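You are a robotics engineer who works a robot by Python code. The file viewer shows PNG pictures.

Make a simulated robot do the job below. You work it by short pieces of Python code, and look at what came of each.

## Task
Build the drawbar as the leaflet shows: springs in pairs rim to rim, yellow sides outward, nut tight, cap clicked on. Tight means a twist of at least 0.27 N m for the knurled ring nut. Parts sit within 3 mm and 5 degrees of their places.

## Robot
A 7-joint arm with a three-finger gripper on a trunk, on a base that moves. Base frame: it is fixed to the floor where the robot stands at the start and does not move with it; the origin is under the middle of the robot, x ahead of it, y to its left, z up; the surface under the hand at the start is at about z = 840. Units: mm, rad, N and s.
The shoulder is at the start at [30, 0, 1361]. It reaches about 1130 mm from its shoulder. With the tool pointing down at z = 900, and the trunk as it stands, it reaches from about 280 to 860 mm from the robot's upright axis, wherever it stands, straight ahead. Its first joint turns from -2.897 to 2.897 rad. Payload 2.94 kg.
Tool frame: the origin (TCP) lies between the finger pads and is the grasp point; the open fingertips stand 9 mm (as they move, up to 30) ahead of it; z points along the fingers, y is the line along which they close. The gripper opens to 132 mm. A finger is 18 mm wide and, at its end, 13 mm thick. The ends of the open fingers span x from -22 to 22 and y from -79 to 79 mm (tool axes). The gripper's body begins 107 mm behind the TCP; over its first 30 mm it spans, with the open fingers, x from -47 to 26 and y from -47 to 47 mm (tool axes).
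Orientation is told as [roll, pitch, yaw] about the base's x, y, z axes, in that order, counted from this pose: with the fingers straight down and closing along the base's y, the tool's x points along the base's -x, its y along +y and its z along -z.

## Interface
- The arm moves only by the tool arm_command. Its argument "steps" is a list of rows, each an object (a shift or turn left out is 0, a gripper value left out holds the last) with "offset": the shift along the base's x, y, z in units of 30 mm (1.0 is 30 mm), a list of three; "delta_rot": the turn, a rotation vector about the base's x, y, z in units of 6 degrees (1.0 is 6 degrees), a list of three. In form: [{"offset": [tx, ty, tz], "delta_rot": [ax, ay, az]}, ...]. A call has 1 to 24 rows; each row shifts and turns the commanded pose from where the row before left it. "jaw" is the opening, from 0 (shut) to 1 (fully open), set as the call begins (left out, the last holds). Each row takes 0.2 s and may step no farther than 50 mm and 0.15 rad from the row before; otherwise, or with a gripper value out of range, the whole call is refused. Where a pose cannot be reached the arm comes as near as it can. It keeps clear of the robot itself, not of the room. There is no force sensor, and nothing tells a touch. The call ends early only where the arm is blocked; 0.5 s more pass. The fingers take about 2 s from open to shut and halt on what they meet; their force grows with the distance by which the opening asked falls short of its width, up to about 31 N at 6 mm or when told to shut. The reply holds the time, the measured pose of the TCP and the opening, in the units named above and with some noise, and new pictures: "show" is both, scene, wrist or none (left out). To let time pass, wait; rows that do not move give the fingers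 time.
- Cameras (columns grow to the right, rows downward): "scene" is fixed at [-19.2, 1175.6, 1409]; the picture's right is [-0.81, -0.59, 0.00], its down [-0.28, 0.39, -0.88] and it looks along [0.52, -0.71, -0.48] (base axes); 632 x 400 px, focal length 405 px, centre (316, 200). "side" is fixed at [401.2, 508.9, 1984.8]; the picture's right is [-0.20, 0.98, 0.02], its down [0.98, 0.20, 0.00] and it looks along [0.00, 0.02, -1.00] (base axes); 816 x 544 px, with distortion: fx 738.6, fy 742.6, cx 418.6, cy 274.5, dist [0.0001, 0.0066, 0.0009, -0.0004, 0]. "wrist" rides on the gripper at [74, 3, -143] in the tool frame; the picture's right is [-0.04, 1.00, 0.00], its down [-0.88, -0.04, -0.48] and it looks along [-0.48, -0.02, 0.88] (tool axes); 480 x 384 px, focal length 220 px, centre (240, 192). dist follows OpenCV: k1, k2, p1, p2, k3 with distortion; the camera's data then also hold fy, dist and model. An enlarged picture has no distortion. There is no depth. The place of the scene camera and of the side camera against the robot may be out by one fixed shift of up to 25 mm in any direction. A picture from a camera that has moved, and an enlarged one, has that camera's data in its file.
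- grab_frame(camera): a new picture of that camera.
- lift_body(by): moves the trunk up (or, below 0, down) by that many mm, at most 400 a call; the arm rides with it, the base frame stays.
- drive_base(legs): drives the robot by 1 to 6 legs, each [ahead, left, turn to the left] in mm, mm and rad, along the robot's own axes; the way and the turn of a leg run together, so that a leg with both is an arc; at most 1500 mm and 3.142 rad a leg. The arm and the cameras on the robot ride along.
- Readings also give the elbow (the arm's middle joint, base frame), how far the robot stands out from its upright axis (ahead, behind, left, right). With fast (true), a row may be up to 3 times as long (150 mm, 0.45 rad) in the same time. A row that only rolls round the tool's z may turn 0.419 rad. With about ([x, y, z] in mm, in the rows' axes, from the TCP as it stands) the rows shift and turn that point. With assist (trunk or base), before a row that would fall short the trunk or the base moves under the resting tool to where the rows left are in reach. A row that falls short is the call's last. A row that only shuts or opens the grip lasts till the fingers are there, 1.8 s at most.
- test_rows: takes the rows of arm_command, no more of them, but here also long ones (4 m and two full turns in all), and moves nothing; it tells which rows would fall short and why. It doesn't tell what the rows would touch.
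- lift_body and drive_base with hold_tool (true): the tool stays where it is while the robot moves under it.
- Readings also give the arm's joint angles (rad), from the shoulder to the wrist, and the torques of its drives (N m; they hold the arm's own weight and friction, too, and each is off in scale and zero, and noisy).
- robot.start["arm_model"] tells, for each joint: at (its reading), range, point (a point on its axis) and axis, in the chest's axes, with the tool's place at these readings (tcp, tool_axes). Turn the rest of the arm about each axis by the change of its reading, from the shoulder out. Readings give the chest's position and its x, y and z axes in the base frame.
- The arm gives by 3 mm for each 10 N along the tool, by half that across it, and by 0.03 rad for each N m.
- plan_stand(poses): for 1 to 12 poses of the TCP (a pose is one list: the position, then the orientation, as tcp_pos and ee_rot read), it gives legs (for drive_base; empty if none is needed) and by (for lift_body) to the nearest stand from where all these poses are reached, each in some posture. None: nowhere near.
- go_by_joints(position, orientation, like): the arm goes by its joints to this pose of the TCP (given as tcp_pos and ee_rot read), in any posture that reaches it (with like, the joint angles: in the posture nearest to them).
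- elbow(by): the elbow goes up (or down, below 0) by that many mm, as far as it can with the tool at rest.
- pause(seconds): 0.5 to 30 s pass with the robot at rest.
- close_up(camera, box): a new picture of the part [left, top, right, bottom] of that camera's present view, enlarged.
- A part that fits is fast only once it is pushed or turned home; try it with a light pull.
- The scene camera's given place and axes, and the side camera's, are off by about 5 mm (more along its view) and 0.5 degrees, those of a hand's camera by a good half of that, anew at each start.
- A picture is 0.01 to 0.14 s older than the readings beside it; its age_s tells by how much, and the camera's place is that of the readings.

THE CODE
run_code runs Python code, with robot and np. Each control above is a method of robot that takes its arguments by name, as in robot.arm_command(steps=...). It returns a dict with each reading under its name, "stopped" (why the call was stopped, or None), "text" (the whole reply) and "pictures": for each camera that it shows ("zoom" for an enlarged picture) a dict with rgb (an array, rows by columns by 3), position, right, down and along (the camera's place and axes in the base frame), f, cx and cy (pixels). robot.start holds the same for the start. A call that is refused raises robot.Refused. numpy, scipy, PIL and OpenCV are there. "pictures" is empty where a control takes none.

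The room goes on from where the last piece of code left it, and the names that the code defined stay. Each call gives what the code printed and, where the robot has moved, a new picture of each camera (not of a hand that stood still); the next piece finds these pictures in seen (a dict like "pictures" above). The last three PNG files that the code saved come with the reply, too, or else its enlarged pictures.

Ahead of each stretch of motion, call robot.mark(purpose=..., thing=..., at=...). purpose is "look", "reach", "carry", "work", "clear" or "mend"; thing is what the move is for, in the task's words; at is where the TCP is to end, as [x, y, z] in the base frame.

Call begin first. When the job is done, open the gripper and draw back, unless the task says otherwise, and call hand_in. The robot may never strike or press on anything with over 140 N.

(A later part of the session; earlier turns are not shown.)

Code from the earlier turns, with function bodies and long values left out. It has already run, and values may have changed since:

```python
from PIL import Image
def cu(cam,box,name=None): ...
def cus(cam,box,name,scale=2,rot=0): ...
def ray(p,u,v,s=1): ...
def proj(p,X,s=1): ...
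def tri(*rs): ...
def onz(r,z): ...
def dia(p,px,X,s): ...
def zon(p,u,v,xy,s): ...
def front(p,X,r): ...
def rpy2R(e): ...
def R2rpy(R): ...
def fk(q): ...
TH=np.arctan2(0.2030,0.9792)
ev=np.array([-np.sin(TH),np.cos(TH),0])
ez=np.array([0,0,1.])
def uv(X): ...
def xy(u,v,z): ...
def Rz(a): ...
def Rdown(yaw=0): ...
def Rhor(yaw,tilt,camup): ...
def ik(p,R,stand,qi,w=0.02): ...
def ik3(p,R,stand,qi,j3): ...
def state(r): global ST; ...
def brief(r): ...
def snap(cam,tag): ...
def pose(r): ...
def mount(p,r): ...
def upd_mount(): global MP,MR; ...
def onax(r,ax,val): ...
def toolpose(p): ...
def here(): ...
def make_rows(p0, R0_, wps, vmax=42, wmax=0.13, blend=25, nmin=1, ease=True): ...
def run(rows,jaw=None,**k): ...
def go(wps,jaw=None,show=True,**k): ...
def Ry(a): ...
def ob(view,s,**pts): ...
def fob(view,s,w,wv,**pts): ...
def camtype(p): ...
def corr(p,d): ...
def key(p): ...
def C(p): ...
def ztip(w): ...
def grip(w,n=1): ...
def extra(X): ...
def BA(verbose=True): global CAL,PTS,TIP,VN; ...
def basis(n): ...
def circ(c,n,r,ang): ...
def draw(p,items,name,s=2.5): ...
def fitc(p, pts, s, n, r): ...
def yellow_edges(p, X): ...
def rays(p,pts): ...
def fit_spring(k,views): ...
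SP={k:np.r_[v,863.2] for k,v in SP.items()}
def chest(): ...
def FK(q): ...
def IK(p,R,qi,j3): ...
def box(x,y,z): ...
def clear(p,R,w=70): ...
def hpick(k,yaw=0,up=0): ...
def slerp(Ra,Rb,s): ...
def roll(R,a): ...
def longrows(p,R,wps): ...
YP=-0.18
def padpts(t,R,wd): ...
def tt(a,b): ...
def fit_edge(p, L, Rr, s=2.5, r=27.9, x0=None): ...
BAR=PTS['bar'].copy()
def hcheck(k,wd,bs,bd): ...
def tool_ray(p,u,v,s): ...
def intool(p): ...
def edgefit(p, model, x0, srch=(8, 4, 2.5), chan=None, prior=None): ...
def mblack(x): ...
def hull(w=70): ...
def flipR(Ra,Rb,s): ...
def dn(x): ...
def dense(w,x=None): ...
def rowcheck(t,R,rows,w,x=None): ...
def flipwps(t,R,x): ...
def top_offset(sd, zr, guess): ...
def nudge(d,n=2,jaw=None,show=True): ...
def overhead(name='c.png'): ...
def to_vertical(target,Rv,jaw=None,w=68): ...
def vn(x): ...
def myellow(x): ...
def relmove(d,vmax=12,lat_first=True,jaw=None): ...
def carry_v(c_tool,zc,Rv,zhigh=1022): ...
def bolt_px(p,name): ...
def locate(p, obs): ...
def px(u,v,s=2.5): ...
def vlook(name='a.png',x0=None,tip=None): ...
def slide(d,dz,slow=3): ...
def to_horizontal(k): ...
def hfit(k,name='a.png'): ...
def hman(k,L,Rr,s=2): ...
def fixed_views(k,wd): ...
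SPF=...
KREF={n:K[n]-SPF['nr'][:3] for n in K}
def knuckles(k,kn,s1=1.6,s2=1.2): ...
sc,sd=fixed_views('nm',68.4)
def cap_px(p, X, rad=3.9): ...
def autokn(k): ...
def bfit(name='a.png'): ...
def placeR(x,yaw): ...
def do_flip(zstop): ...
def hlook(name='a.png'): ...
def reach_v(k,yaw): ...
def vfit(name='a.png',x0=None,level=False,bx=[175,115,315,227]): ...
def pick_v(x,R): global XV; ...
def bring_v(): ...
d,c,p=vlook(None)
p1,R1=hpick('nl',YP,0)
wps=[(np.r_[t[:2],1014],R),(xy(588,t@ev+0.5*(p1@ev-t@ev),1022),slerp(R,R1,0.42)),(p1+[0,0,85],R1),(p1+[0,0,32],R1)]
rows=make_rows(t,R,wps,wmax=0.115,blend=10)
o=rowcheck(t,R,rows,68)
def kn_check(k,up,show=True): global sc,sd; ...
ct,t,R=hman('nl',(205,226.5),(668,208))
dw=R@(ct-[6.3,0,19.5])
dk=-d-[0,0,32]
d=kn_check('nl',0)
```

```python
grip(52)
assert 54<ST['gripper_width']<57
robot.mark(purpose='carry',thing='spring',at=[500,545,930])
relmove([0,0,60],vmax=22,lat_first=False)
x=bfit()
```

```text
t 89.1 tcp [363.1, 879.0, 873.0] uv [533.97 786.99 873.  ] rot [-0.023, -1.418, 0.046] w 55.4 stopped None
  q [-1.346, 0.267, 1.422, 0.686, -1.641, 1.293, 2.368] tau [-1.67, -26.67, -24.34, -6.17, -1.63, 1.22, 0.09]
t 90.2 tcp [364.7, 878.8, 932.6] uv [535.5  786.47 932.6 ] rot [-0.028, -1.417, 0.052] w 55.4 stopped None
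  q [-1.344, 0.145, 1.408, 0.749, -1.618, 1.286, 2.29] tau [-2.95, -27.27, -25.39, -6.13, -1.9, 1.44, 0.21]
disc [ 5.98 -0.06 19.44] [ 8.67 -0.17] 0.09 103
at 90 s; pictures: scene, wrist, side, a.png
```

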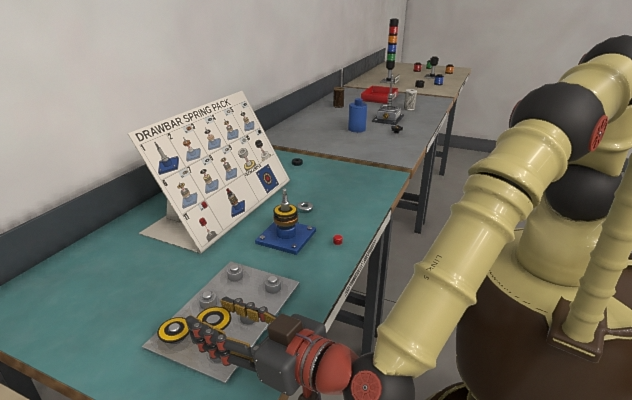

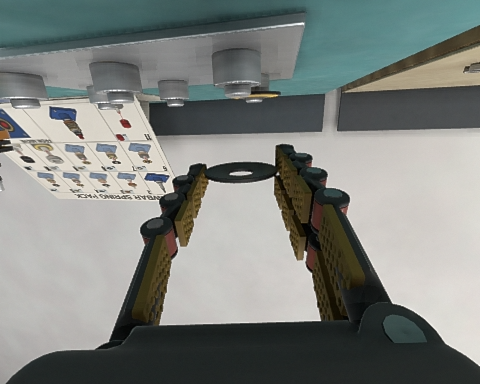

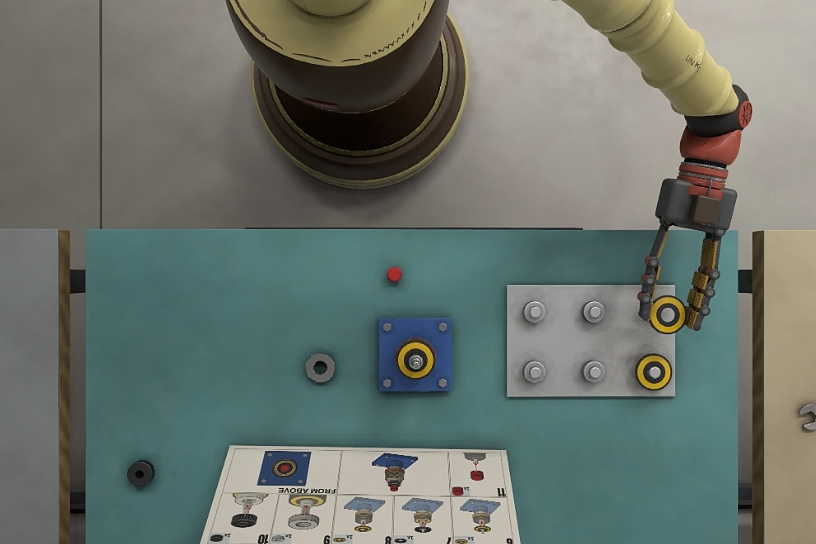

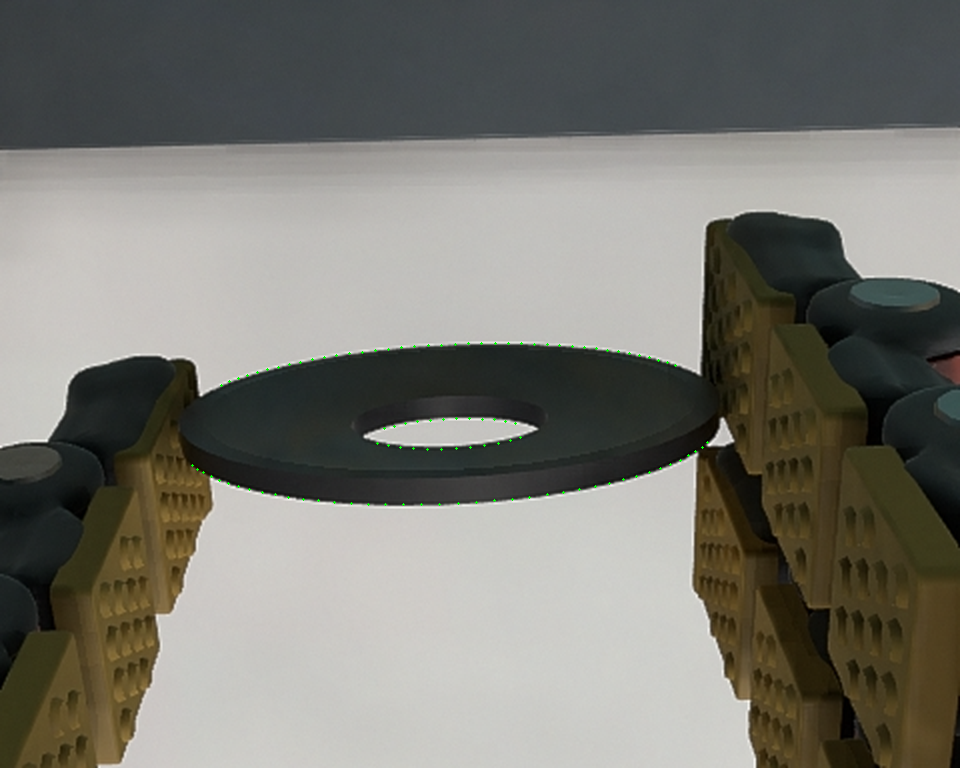

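```python
XD=x;KROLL=0.05
d,c=do_flip(947.5)
w,c=hlook();print(c)
```

```text
rows 24 min table 38.0 min bar 12.5 at 23 max rot 0.14233800957678622
t 95.5 tcp [496.3, 544.4, 979.1] uv [596.48 432.32 979.1 ] rot [2.823, 1.417, -0.464] w 55.4 stopped None
  q [-0.82, -0.038, 1.176, 1.662, -2.187, 1.524, -0.325] tau [-2.39, -19.56, -21.03, -3.46, -0.81, 2.12, 0.01]
  err [-1.7   0.77 -2.05] [ 0.07  0.3  -0.22]
rim [515.63 540.74 985.85] fit [514.82 541.71  28.04] 0.23 59 need [ 2.78 -1.27]
t 96.9 tcp [499.2, 543.5, 940.9] uv [599.13 430.85 940.9 ] rot [2.834, 1.418, -0.453] w 55.4 stopped None
  q [-0.813, 0.035, 1.232, 1.588, -2.197, 1.553, -0.276] tau [-1.85, -19.54, -21.74, -2.29, -0.58, 2.18, 0.06]
rim [517.36 540.26 948.87] fit [516.99 539.45  28.04] 0.14 60 need [0.61 0.99]
disc [ 5.67 -0.09 20.14] [ 8.56 -0.14] 0.18 95
[518.1  540.17 948.66]
at 97 s; pictures: scene, wrist, side, c.png, a.png
```

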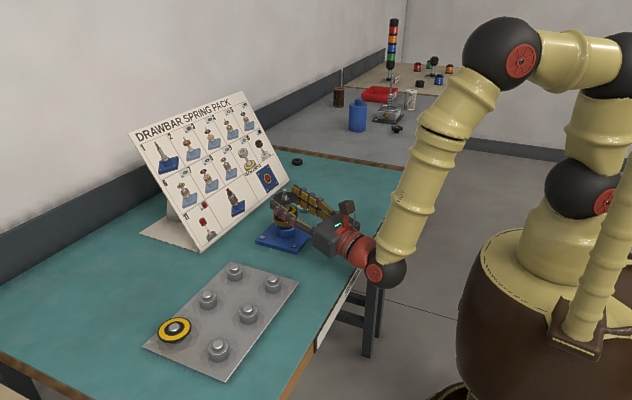

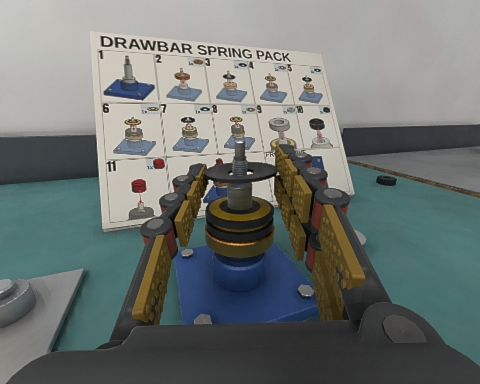

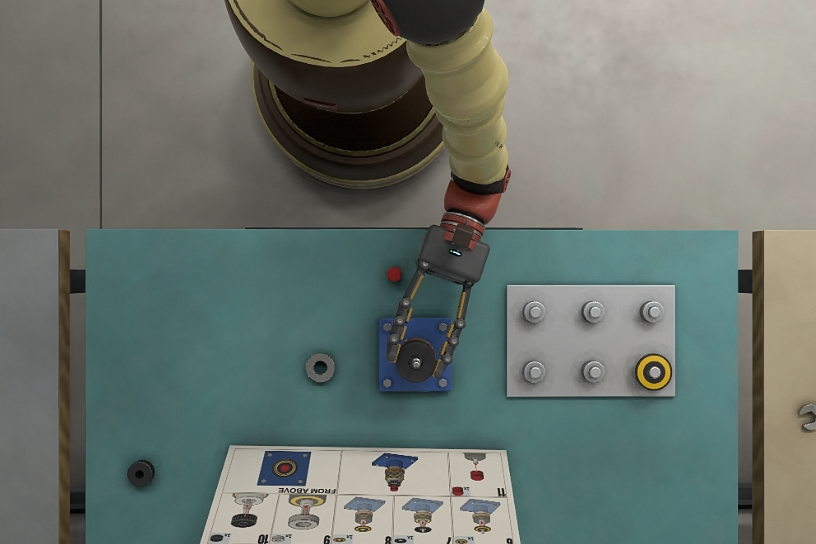

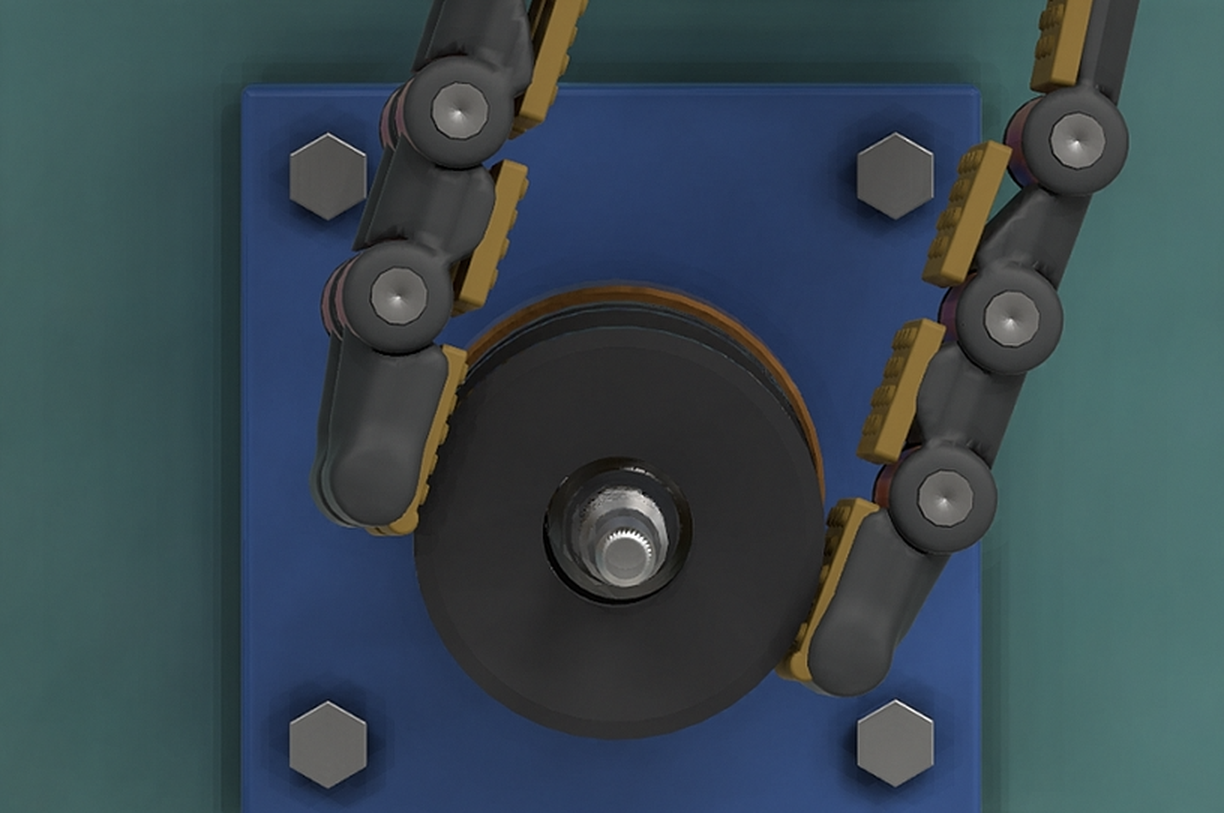

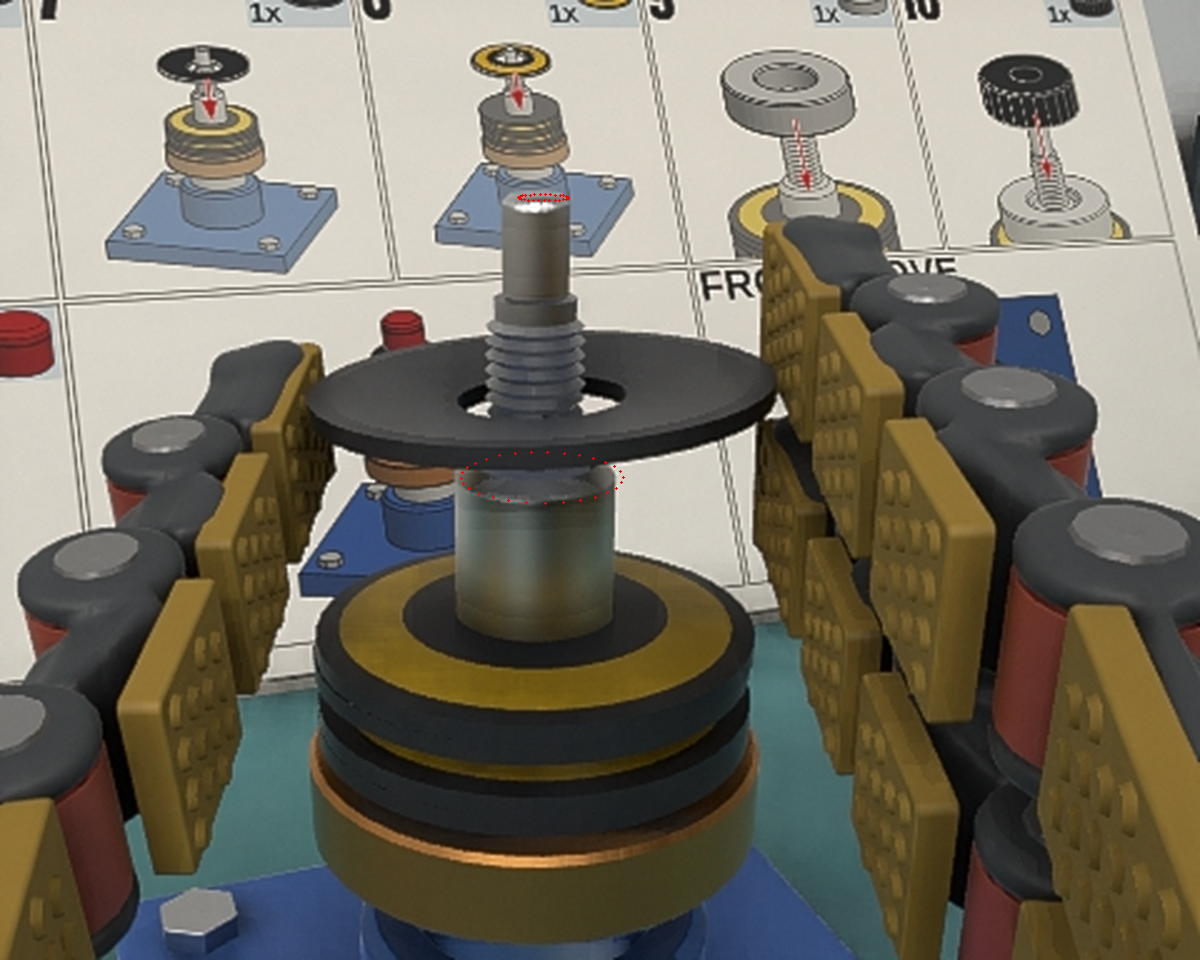

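```python
nudge([0.45,0.75,-11.7],5)
w,c=hlook();print(c)
```

```text
t 98.1 tcp [499.4, 542.7, 930.8] uv [599.17 430.02 930.8 ] rot [2.827, 1.416, -0.456] w 55.4 stopped None
  q [-0.812, 0.061, 1.241, 1.567, -2.201, 1.56, -0.264] tau [-1.18, -20.05, -19.87, -2.92, -0.26, 1.97, 0.09]
disc [ 5.8  -0.11 19.8 ] [10.78 -0.17] 0.14 88
[519.01 539.82 936.41]
at 98 s; pictures: scene, wrist, side, a.png
```

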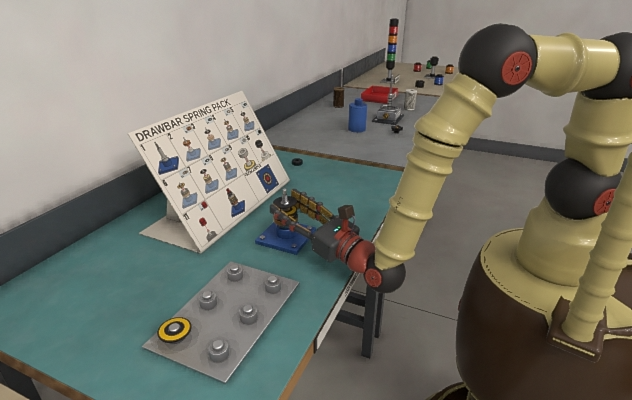

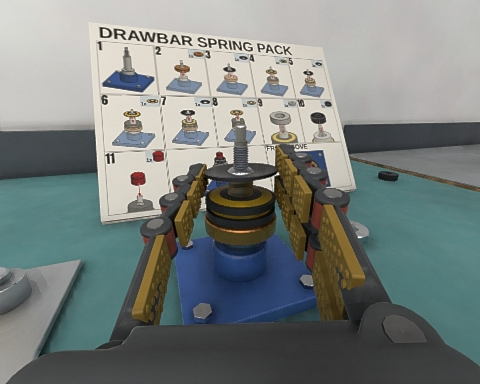

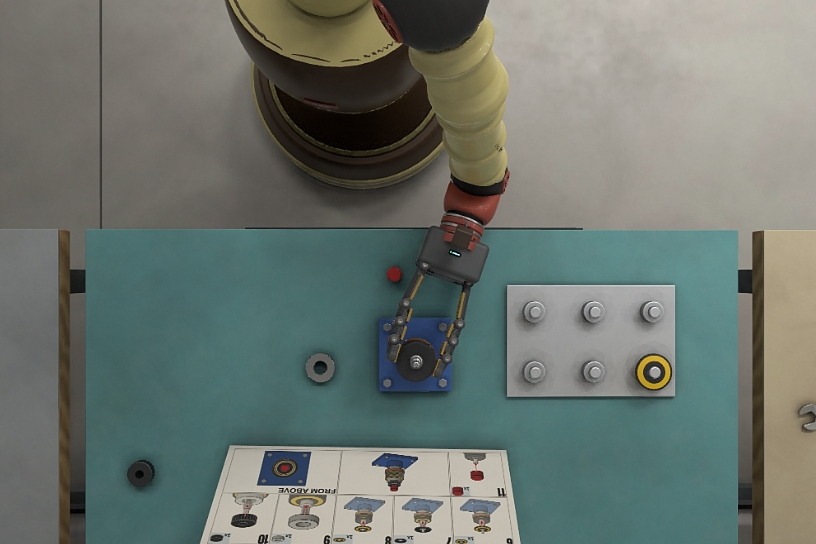

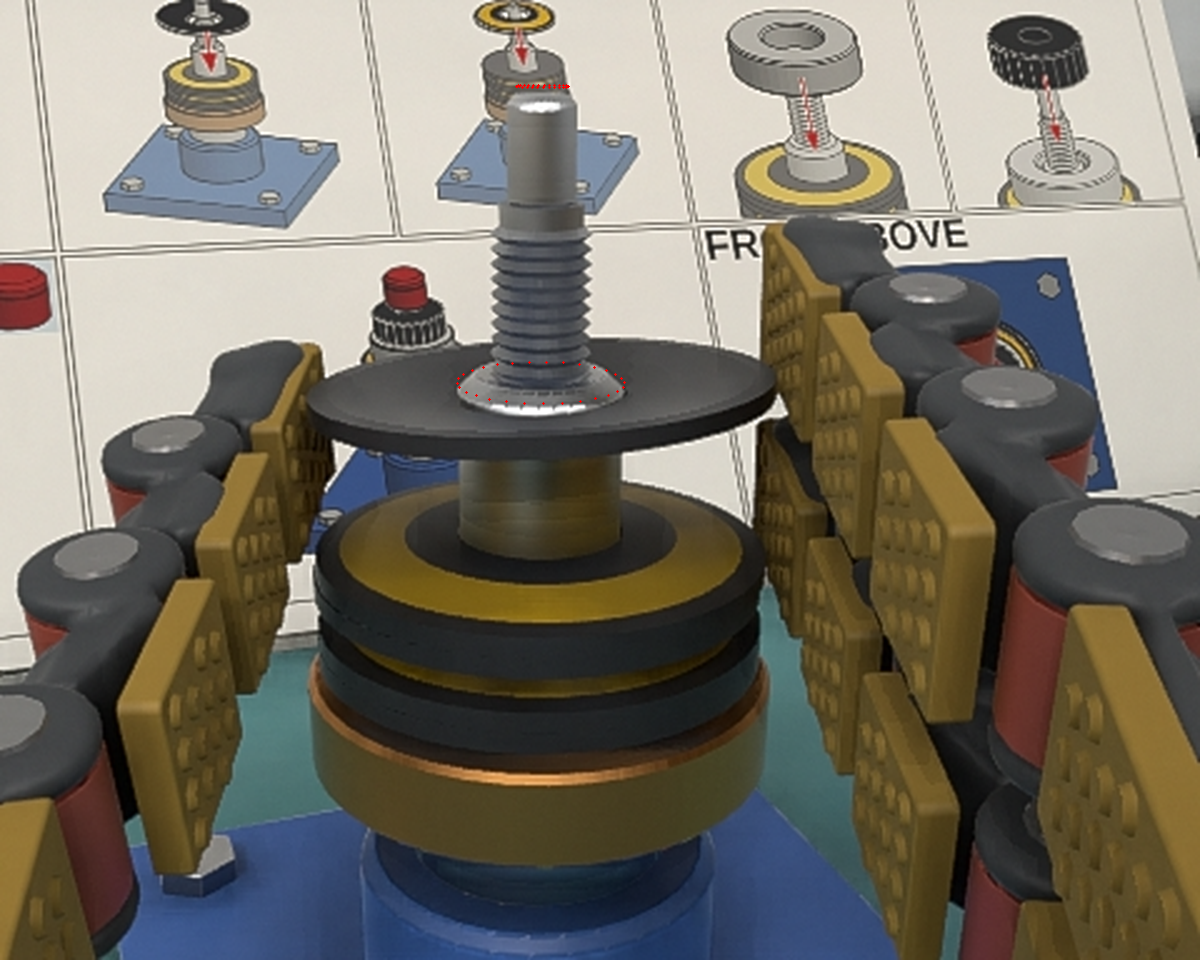

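```python
robot.mark(purpose='clear',thing='spring',at=[470,550,985])
grip(68)
cus('wrist',[180,140,320,265],'b.png',1.6)
x,t,R,p=reach_v('fl',TH+0.25)
```

```text
t 98.9 tcp [501.8, 542.8, 930.5] uv [601.54 429.64 930.5 ] rot [2.818, 1.42, -0.468] w 67.7 stopped None
  q [-0.81, 0.061, 1.241, 1.569, -2.201, 1.559, -0.265] tau [-2.6, -20.28, -20.35, -2.14, -0.46, 2.13, 0.02]
rows 23 min table 25.0 min bar 22.2 at 0 max rot 0.13555016016068666
t 104.0 tcp [468.1, 899.9, 912.1] uv [641.03 786.14 912.1 ] rot [-0.001, 0.006, 0.456] w 67.7 stopped None
  q [-0.874, 0.686, 0.607, 0.485, 0.002, 1.363, 0.426] tau [-1.39, -37.0, -26.72, -7.07, 0.19, -0.21, 0.06]
  err [0.58 2.35 0.92] [-0.33  0.46  0.14]
spring in tool [ 0.08 -1.11 49.92] [ 0.56 -0.1 ] 0.19 120 world [469.12 898.63 863.01]
at 104 s; pictures: scene, wrist, side, b.png, a.png
```

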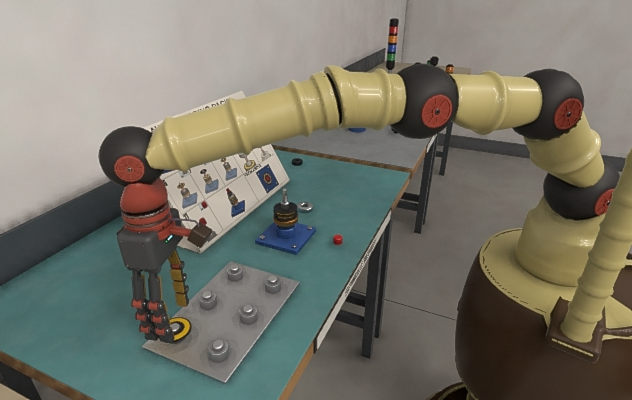

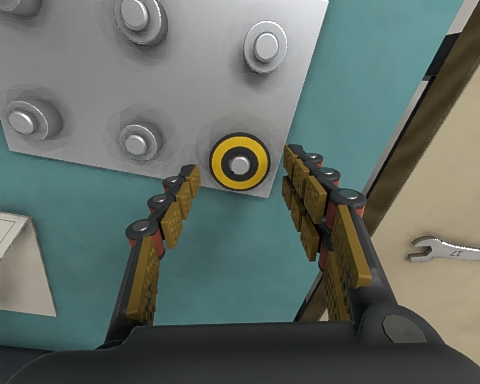

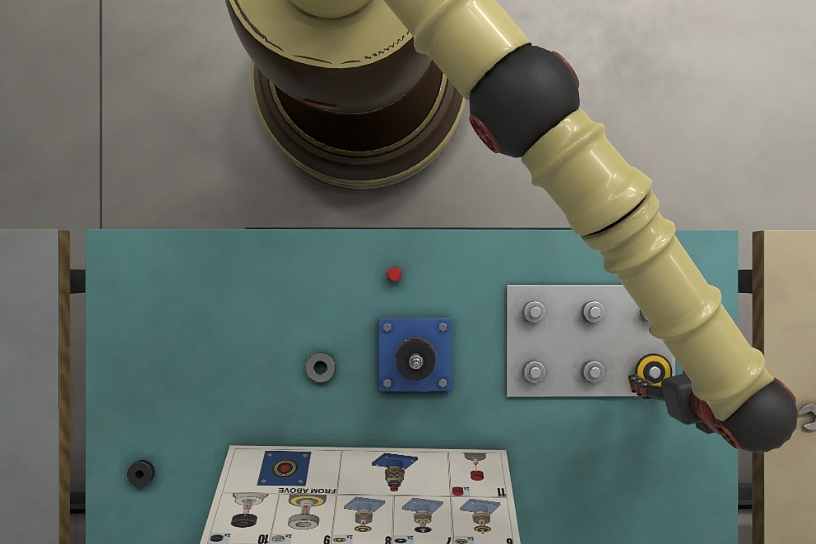

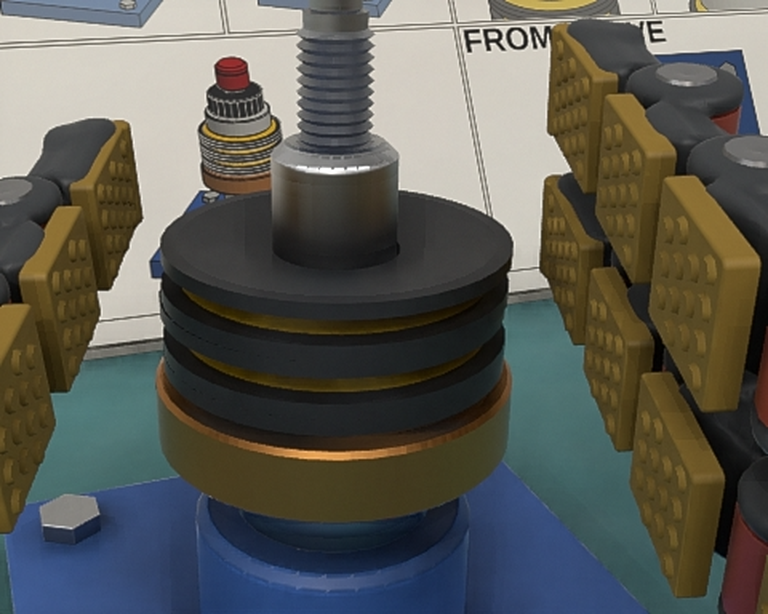

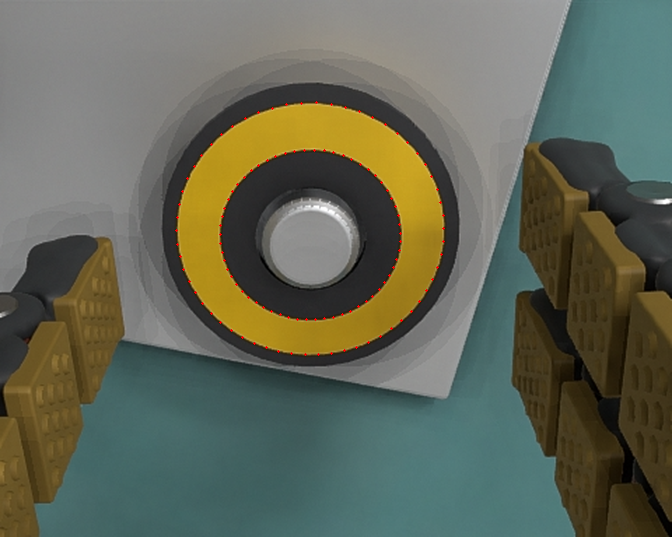

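```python
x[0]+=1.0   # last time the aim-off of 1.2 mm was not needed
pick_v(x,R)
d,c,p=bring_v()
```

```text
t 104.9 tcp [469.1, 897.3, 887.8] uv [641.48 783.39 887.8 ] rot [-0.001, 0.006, 0.456] w 67.7 stopped None
  q [-0.873, 0.691, 0.632, 0.501, 0.002, 1.318, 0.422] tau [-0.8, -37.45, -27.31, -7.54, 0.15, -0.29, 0.04]
spring in tool [ 0.14  1.13 23.62] [ 0.47 -0.02] 0.24 120 world [470.73 898.42 862.6 ]
t 107.0 tcp [469.9, 895.5, 886.7] uv [641.9  781.47 886.7 ] rot [-0.001, 0.003, 0.456] w 55.2 stopped None
  q [-0.873, 0.679, 0.658, 0.483, 0.002, 1.316, 0.422] tau [-0.7, -36.35, -27.4, -7.23, -0.07, -0.24, 0.09]
spring in tool [ 0.    0.27 23.7 ] [ 0.3  -0.47] 0.23 120 world [468.8  897.68 863.61]
rows 14 min table 24.0 min bar 16.9 at 12 max rot 0.02860079032804219
t 110.2 tcp [518.4, 538.5, 1003.5] uv [ 616.92  422.06 1003.5 ] rot [0.001, 0.005, 0.207] w 55.2 stopped None
  q [-0.415, -0.012, 0.885, 1.035, 0.002, 1.23, 0.215] tau [-0.96, -24.62, -26.16, -7.19, 0.1, -0.16, 0.09]
  err [ 1.1   0.49 -0.26] [-0.    0.3   0.07]
spring in tool [ 0.05  0.28 23.66] [ 0.22 -0.47] 0.17 world [518.69 540.11 980.48] need [-1.4  -0.06] tip px(2x) [489.38 508.04]
t 111.6 tcp [518.7, 540.6, 967.2] uv [617.64 424.05 967.2 ] rot [0.003, 0.005, 0.207] w 55.2 stopped None
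  q [-0.415, -0.016, 0.962, 1.019, 0.003, 1.175, 0.215] tau [-1.7, -24.06, -26.06, -7.23, 0.12, -0.25, 0.14]
spring in tool [ 0.02  0.28 23.68] [ 0.24 -0.5 ] 0.17 world [519.24 539.91 943.47] need [-1.96  0.14] tip px(2x) [495.23 628.52]
at 112 s; pictures: scene, wrist, side, a.png
```

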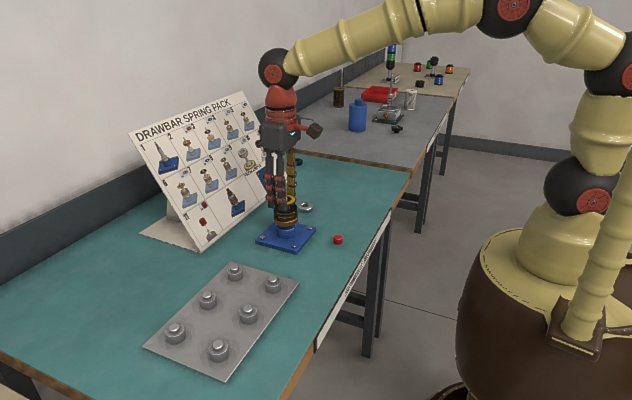

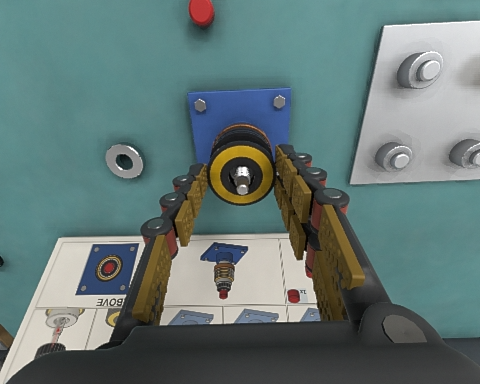

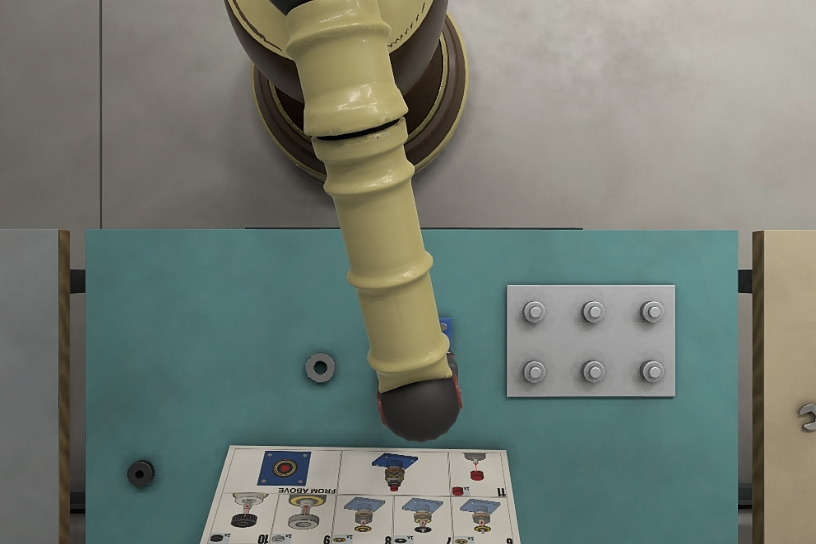

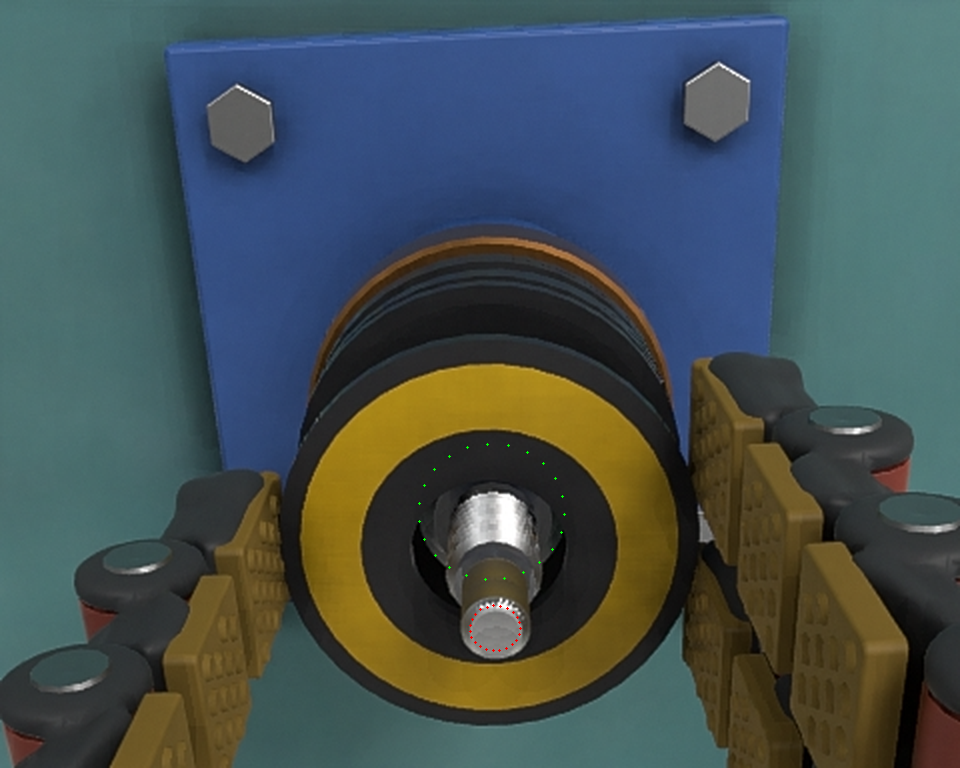

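```python
nudge([-1.8,0.1,-1],2)
d,c,p=vlook(None)
assert np.linalg.norm(d)<1.3
slide(d[:2]+[0.1,0],931.3-c[2])
d,c,p=vlook(None)
cus('scene',[255,180,325,240],'b.png',1.3);
```

```text
t 112.5 tcp [516.9, 539.9, 965.5] uv [615.74 423.73 965.5 ] rot [0.003, 0.005, 0.207] w 55.2 stopped None
  q [-0.417, -0.028, 0.986, 1.005, 0.003, 1.178, 0.216] tau [-1.56, -23.63, -26.21, -7.28, 0.17, -0.2, 0.04]
spring in tool [ 0.03  0.28 23.71] [ 0.24 -0.46] 0.17 world [517.62 540.83 942.52] need [-0.33 -0.77] tip px(2x) [484.73 643.71]
t 113.8 tcp [516.8, 539.7, 953.5] uv [615.6  423.56 953.5 ] rot [0.003, 0.005, 0.207] w 55.2 stopped None
  q [-0.415, -0.026, 0.997, 1.012, 0.005, 1.155, 0.213] tau [-0.56, -23.29, -25.06, -6.98, -0.02, 0.03, 0.1]
spring in tool [ 0.01  0.29 23.73] [ 0.26 -0.47] 0.17 world [517.28 539.84 931.08] need [0.01 0.21] tip px(2x) [494.87 698.47]
at 114 s; pictures: scene, wrist, side, b.png
```

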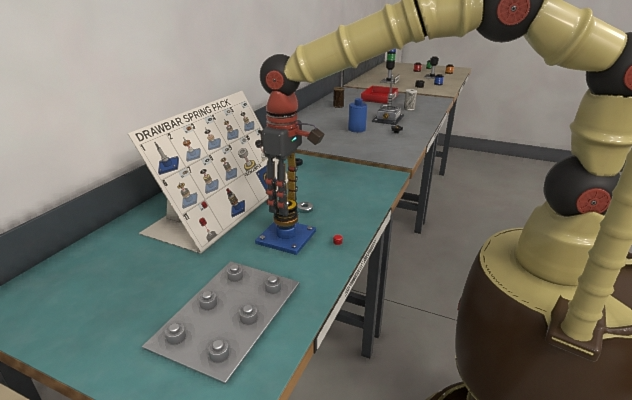

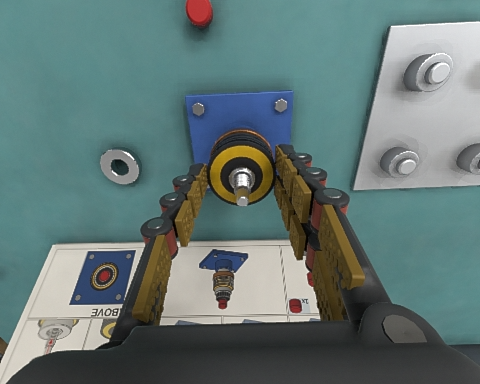

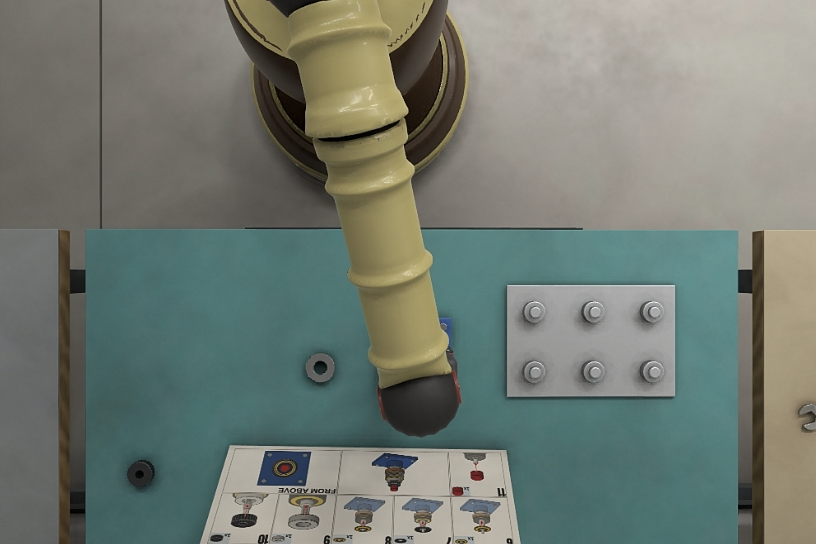

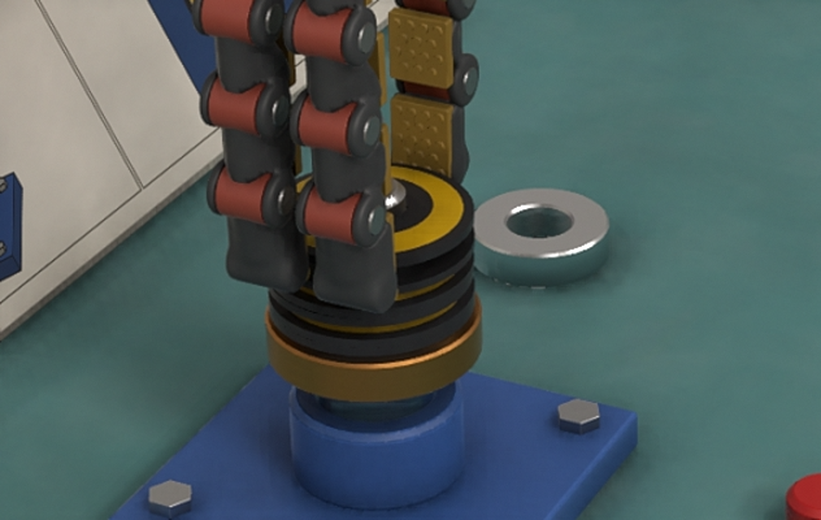

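```python
robot.mark(purpose='clear',thing='spring',at=[517,540,1010])
grip(64)
S=PTS['steel'];t,R=here()
robot.mark(purpose='reach',thing='steel ring',at=[S[0],S[1],873])
wps=[(np.r_[t[:2],1016],R),(np.r_[0.45*t[:2]+0.55*S[:2],1012],Ry(TH-0.08)),(np.r_[S[:2],945],Ry(TH-0.15)),(np.r_[S[:2],897],Ry(TH-0.15))]
rows=make_rows(t,R,wps,vmax=38,blend=12);o=rowcheck(t,R,rows,62);assert o[:,1].min()>10
go(wps,vmax=38,blend=12,jaw=60)
def ringfit(model,x0,name='a.png',bx=[185,120,305,216],srch=(10,5,2.5),s=2):
    p=cu('wrist',bx);wt=intool(p);t,R=toolpose(p);up=R.T@ez
    x,e,n=edgefit(wt,lambda y:model(y,up),x0,srch=srch)
    if name: draw(wt,[(P,'red') for P in model(x,up)],name,s)
    print('in tool',x,round(e,2),n,'world',t+R@x[:3]);return x,t,R,p
def arcT(c,up,h,r,a0,a1,N):
    a=np.array([1.,0,0]);a-=up*(a@up);a/=np.linalg.norm(a);b=np.cross(a,up)
    g=np.radians(np.linspace(a0,a1,N));return c+h*up+r*(np.outer(np.cos(g),a)+np.outer(np.sin(g),b))
def msteel(y,up):  # angle 0 faces the camera
    return [arcT(y,up,-0.7,22,110,250,30),arcT(y,up,-9.3,22,-70,70,30),arcT(y,up,-0.3,10.5,-70,70,16)]
t,R=here();x,t,R,p=ringfit(msteel,R.T@(S-t))
cus('scene',[255,180,325,245],'b.png',1.3);
```

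```text
t 114.8 tcp [516.3, 539.4, 953.6] uv [615.05 423.36 953.6 ] rot [0.002, 0.004, 0.197] w 64.0 stopped None
  q [-0.415, -0.026, 0.997, 1.014, 0.003, 1.157, 0.223] tau [-1.98, -23.65, -26.04, -7.67, 0.09, -0.13, 0.18]
rows 9 min table 28.0 min bar 12.2 at 2 max rot 0.0356082933049037
t 117.0 tcp [565.9, 402.2, 895.5] uv [635.76 278.95 895.5 ] rot [-0.007, -0.003, 0.057] w 60.2 stopped None
  q [-0.18, 0.03, 1.018, 1.038, -0.007, 1.047, 0.133] tau [-2.8, -25.08, -25.33, -6.46, 0.19, -0.25, 0.15]
  err [ 1.8  -0.09 -2.11] [-0.32 -0.28  0.2 ]
in tool [ 1.29  1.33 43.86] 0.27 56 world [565.47 404.66 851.01]
at 117 s; pictures: scene, wrist, side, a.png, b.png
```

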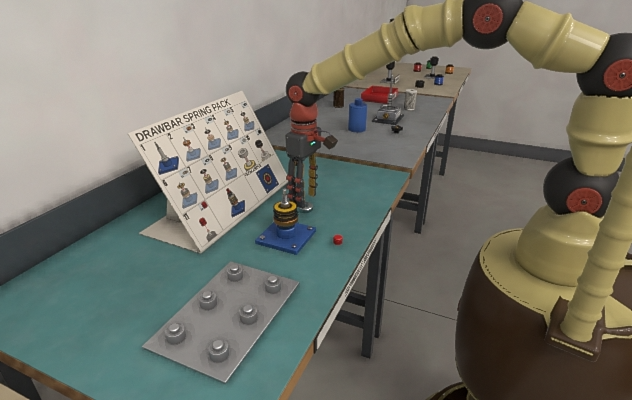

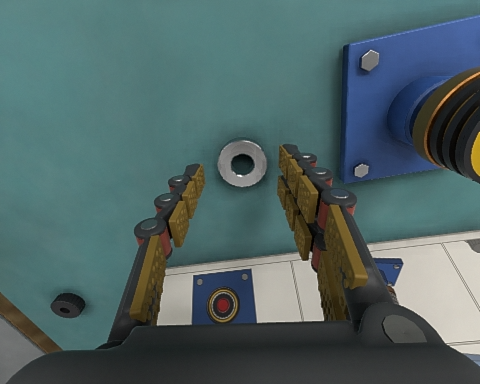

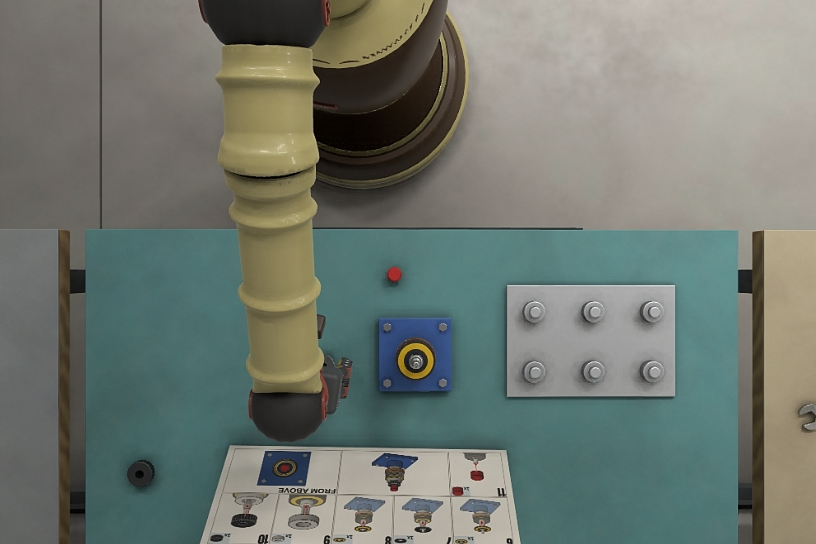

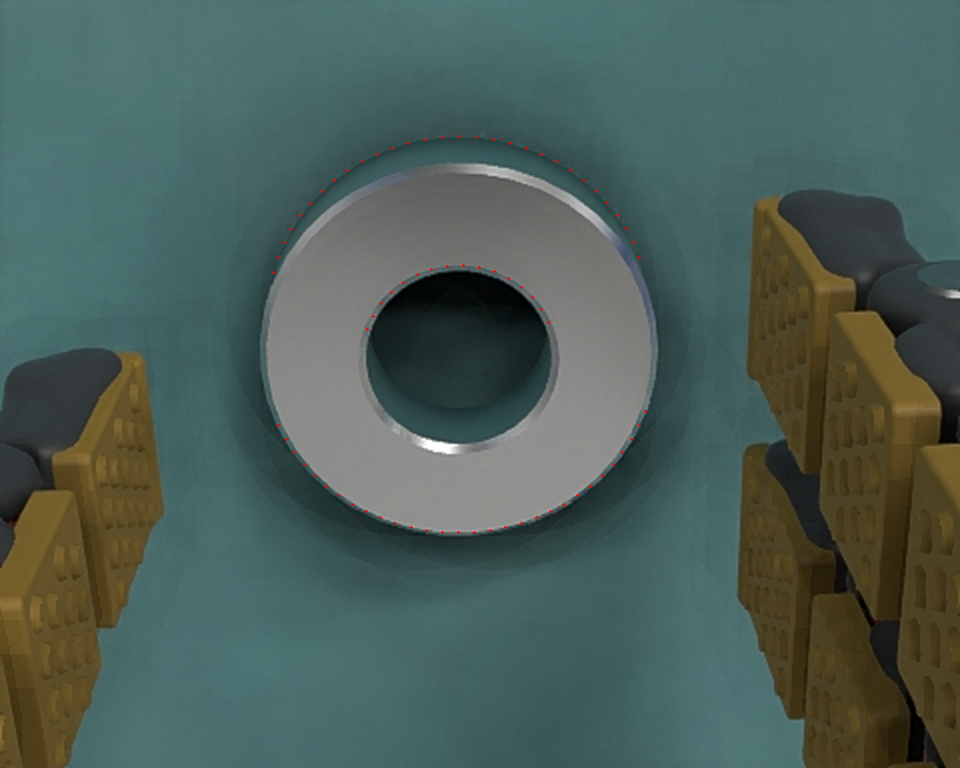

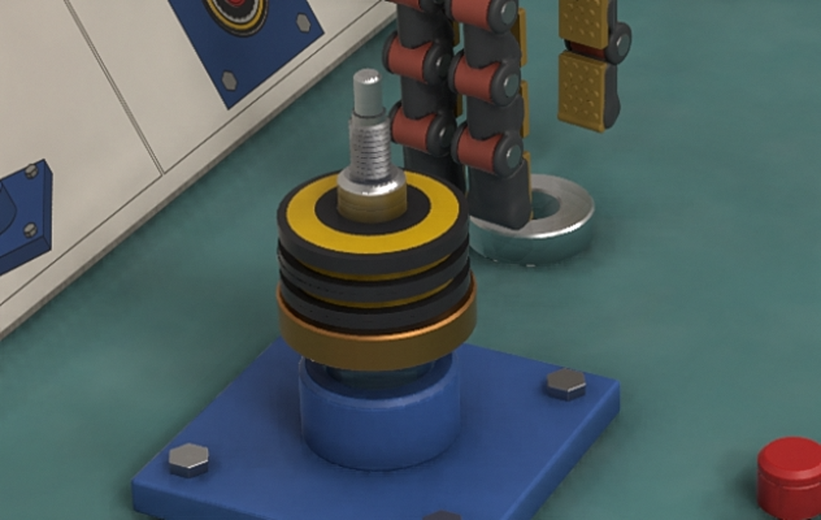

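```python
SG=np.array([0.3,0.3,22.5])
relmove(R@(x-SG))
x,t,R,p=ringfit(msteel,SG,None);assert abs(x-SG).max()<2.5
grip(38);assert 41<ST['gripper_width']<45
x,t,R,p=ringfit(msteel,x,None);XS=x
robot.mark(purpose='carry',thing='steel ring',at=[517,540,963])
t,R,wps=carry_v(XS,990,Ry(TH),1026)
rows=make_rows(t,R,wps,vmax=38,blend=18);o=rowcheck(t,R,rows,44);assert o[:,1].min()>8
go(wps,vmax=38,blend=18)
def olook(model,x0,name='a.png',srch=(5,2.5),extra_=None):
    p=cu('wrist',[160,85,320,213]);wt=intool(p);t,R=toolpose(p);up=R.T@ez
    x,e,n=edgefit(wt,lambda y:model(y,up),x0,srch=srch)
    obs=[(PTS[k],bolt_px(p,k)) for k in('b_nr','b_nl')];w,t,R,s=locate(p,obs);c=t+R@x[:3]
    g=np.linspace(0,2*np.pi,24);d=BAR-c;d[2]=0
    if name: draw(w,[(circ(BAR,ez,2.9,g),'red')]+[(t+P@R.T,'lime') for P in model(x,up)],name,2)
    print('part in tool',x,round(e,2),n,'world',c,'need',d[:2],'tip px(2x)',proj(w,BAR,2));return d,c,p
d,c,p=olook(msteel,XS,'b.png');assert abs(d).max()<5
relmove([d[0]+0.8,d[1],952.5-c[2]],vmax=14)
d,c,p=olook(msteel,XS)
```

```text
t 118.2 tcp [563.4, 403.3, 875.8] uv [633.54 280.54 875.8 ] rot [-0.007, -0.003, 0.059] w 60.6 stopped None
  q [-0.183, 0.033, 1.058, 1.025, -0.007, 1.019, 0.134] tau [-1.98, -23.92, -27.08, -5.35, 0.15, -0.23, 0.1]
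in tool [-1.78 -0.21 26.2 ] 0.33 73 world [565.07 404.48 848.22]
Traceback (most recent call last):
  File "code67", line 4, in <module>
    x,t,R,p=ringfit(msteel,SG,None);assert abs(x-SG).max()<2.5
                                           ^^^^^^^^^^^^^^^^^^^
AssertionError
at 118 s; pictures: scene, wrist, side, 331_zoom.png
```

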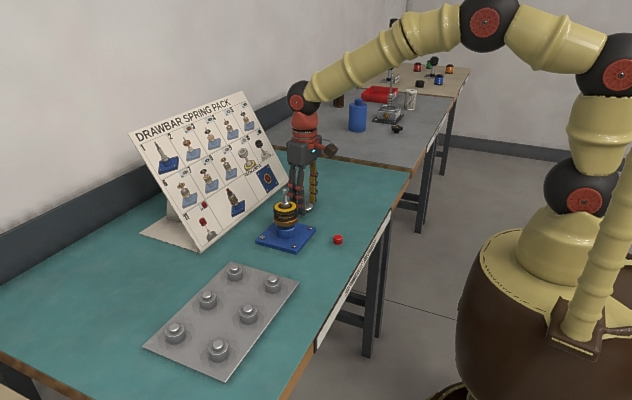

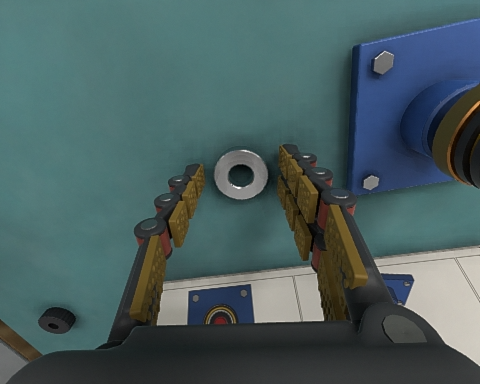

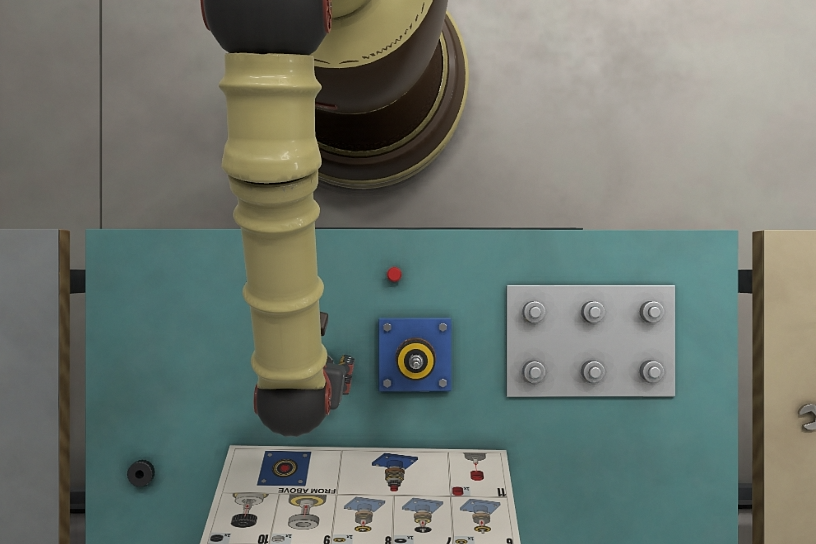

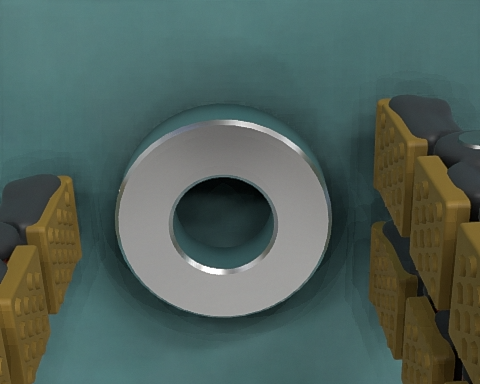

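```python
pb=cu('wrist',[300,40,470,200])
obs=[(PTS[k],bolt_px(pb,k)) for k in('b_nr','b_fr')];w,t,R,s=locate(pb,obs);print(s.x,s.fun[:4],'tool',t,'steel in tool',R.T@(S-t))
wt=intool(p);up=R.T@ez
c=onax(ray(wt,223.5,222.5),2,(R.T@(S-t))[2]);print(c)
for zt in (23,24,25,26):
    f=lambda u,v,h:onax(ray(wt,u,v),2,zt+h)
    print(zt,'OD',np.linalg.norm(f(115,216,1)-f(332,216,1)),'ID',np.linalg.norm(f(173.5,225,.7)-f(273.5,225,.7)))
```

```text
[-0.66  1.15 -1.13 -0.08 -0.31  0.67] [ 0.12 -0.1  -0.19  0.19] tool [563.71 404.03 875.97] steel in tool [-1.04 -0.23 24.55]
[-0.44 -0.17 24.55]
23 OD 43.480874057742504 ID 20.107397359087035
24 OD 43.75021607846389 ID 20.23218441254139
25 OD 44.019558099185296 ID 20.356971465995745
26 OD 44.28890011990668 ID 20.4817585194501
at 118 s; pictures: 333_zoom.png
```

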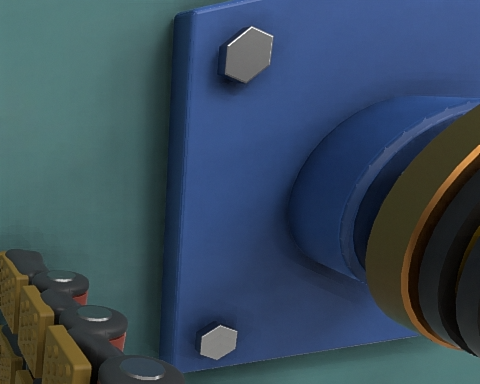

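```python
nudge([0.5,0,-2.4],1)
grip(38);assert 41<ST['gripper_width']<45
def msteel(y,up):  # top face only, on a greyness channel
    return [arcT(y,up,0,21.25,-60,60,24),arcT(y,up,0,21.5,120,240,24),arcT(y,up,0,10.9,0,350,30)]
p=cu('wrist',[185,120,305,216]);wt=intool(p);Image.fromarray(p['rgb']).resize((960,768),Image.LANCZOS).save('b.png')
XS=np.array([0,0.3,22.4])
robot.mark(purpose='carry',thing='steel ring',at=[517,540,963])
t,R,wps=carry_v(XS,990,Ry(TH),1026)
rows=make_rows(t,R,wps,vmax=38,blend=18);o=rowcheck(t,R,rows,44);assert o[:,1].min()>8
go(wps,vmax=38,blend=18)
p=cu('wrist',[160,85,320,213]);Image.fromarray(p['rgb']).resize((1200,960),Image.LANCZOS).save('a.png')
```

```text
t 118.7 tcp [562.6, 404.2, 872.5] uv [632.94 281.58 872.5 ] rot [-0.007, -0.003, 0.059] w 60.1 stopped None
  q [-0.183, 0.035, 1.061, 1.025, -0.007, 1.014, 0.136] tau [-2.41, -25.0, -25.67, -6.74, 0.1, -0.28, 0.16]
t 119.9 tcp [564.1, 404.3, 872.5] uv [634.43 281.37 872.5 ] rot [-0.003, -0.009, 0.057] w 42.9 stopped None
  q [-0.183, 0.033, 1.063, 1.025, -0.007, 1.009, 0.134] tau [-1.21, -25.26, -25.98, -7.04, 0.18, -0.18, 0.1]
rows 9 min table 11.0 min bar 16.9 at 8 max rot 0.043692804931299574
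t 122.1 tcp [514.3, 539.9, 1011.2] uv [ 613.19  424.26 1011.2 ] rot [-0.004, 0.005, 0.203] w 42.9 stopped None
  q [-0.421, -0.028, 0.892, 1.028, -0.002, 1.251, 0.222] tau [-2.7, -24.62, -25.93, -7.41, 0.01, -0.19, 0.12]
  err [-2.27 -1.39 -1.01] [-0.3   0.3   0.03]
at 122 s; pictures: scene, wrist, side, b.png, a.png
```

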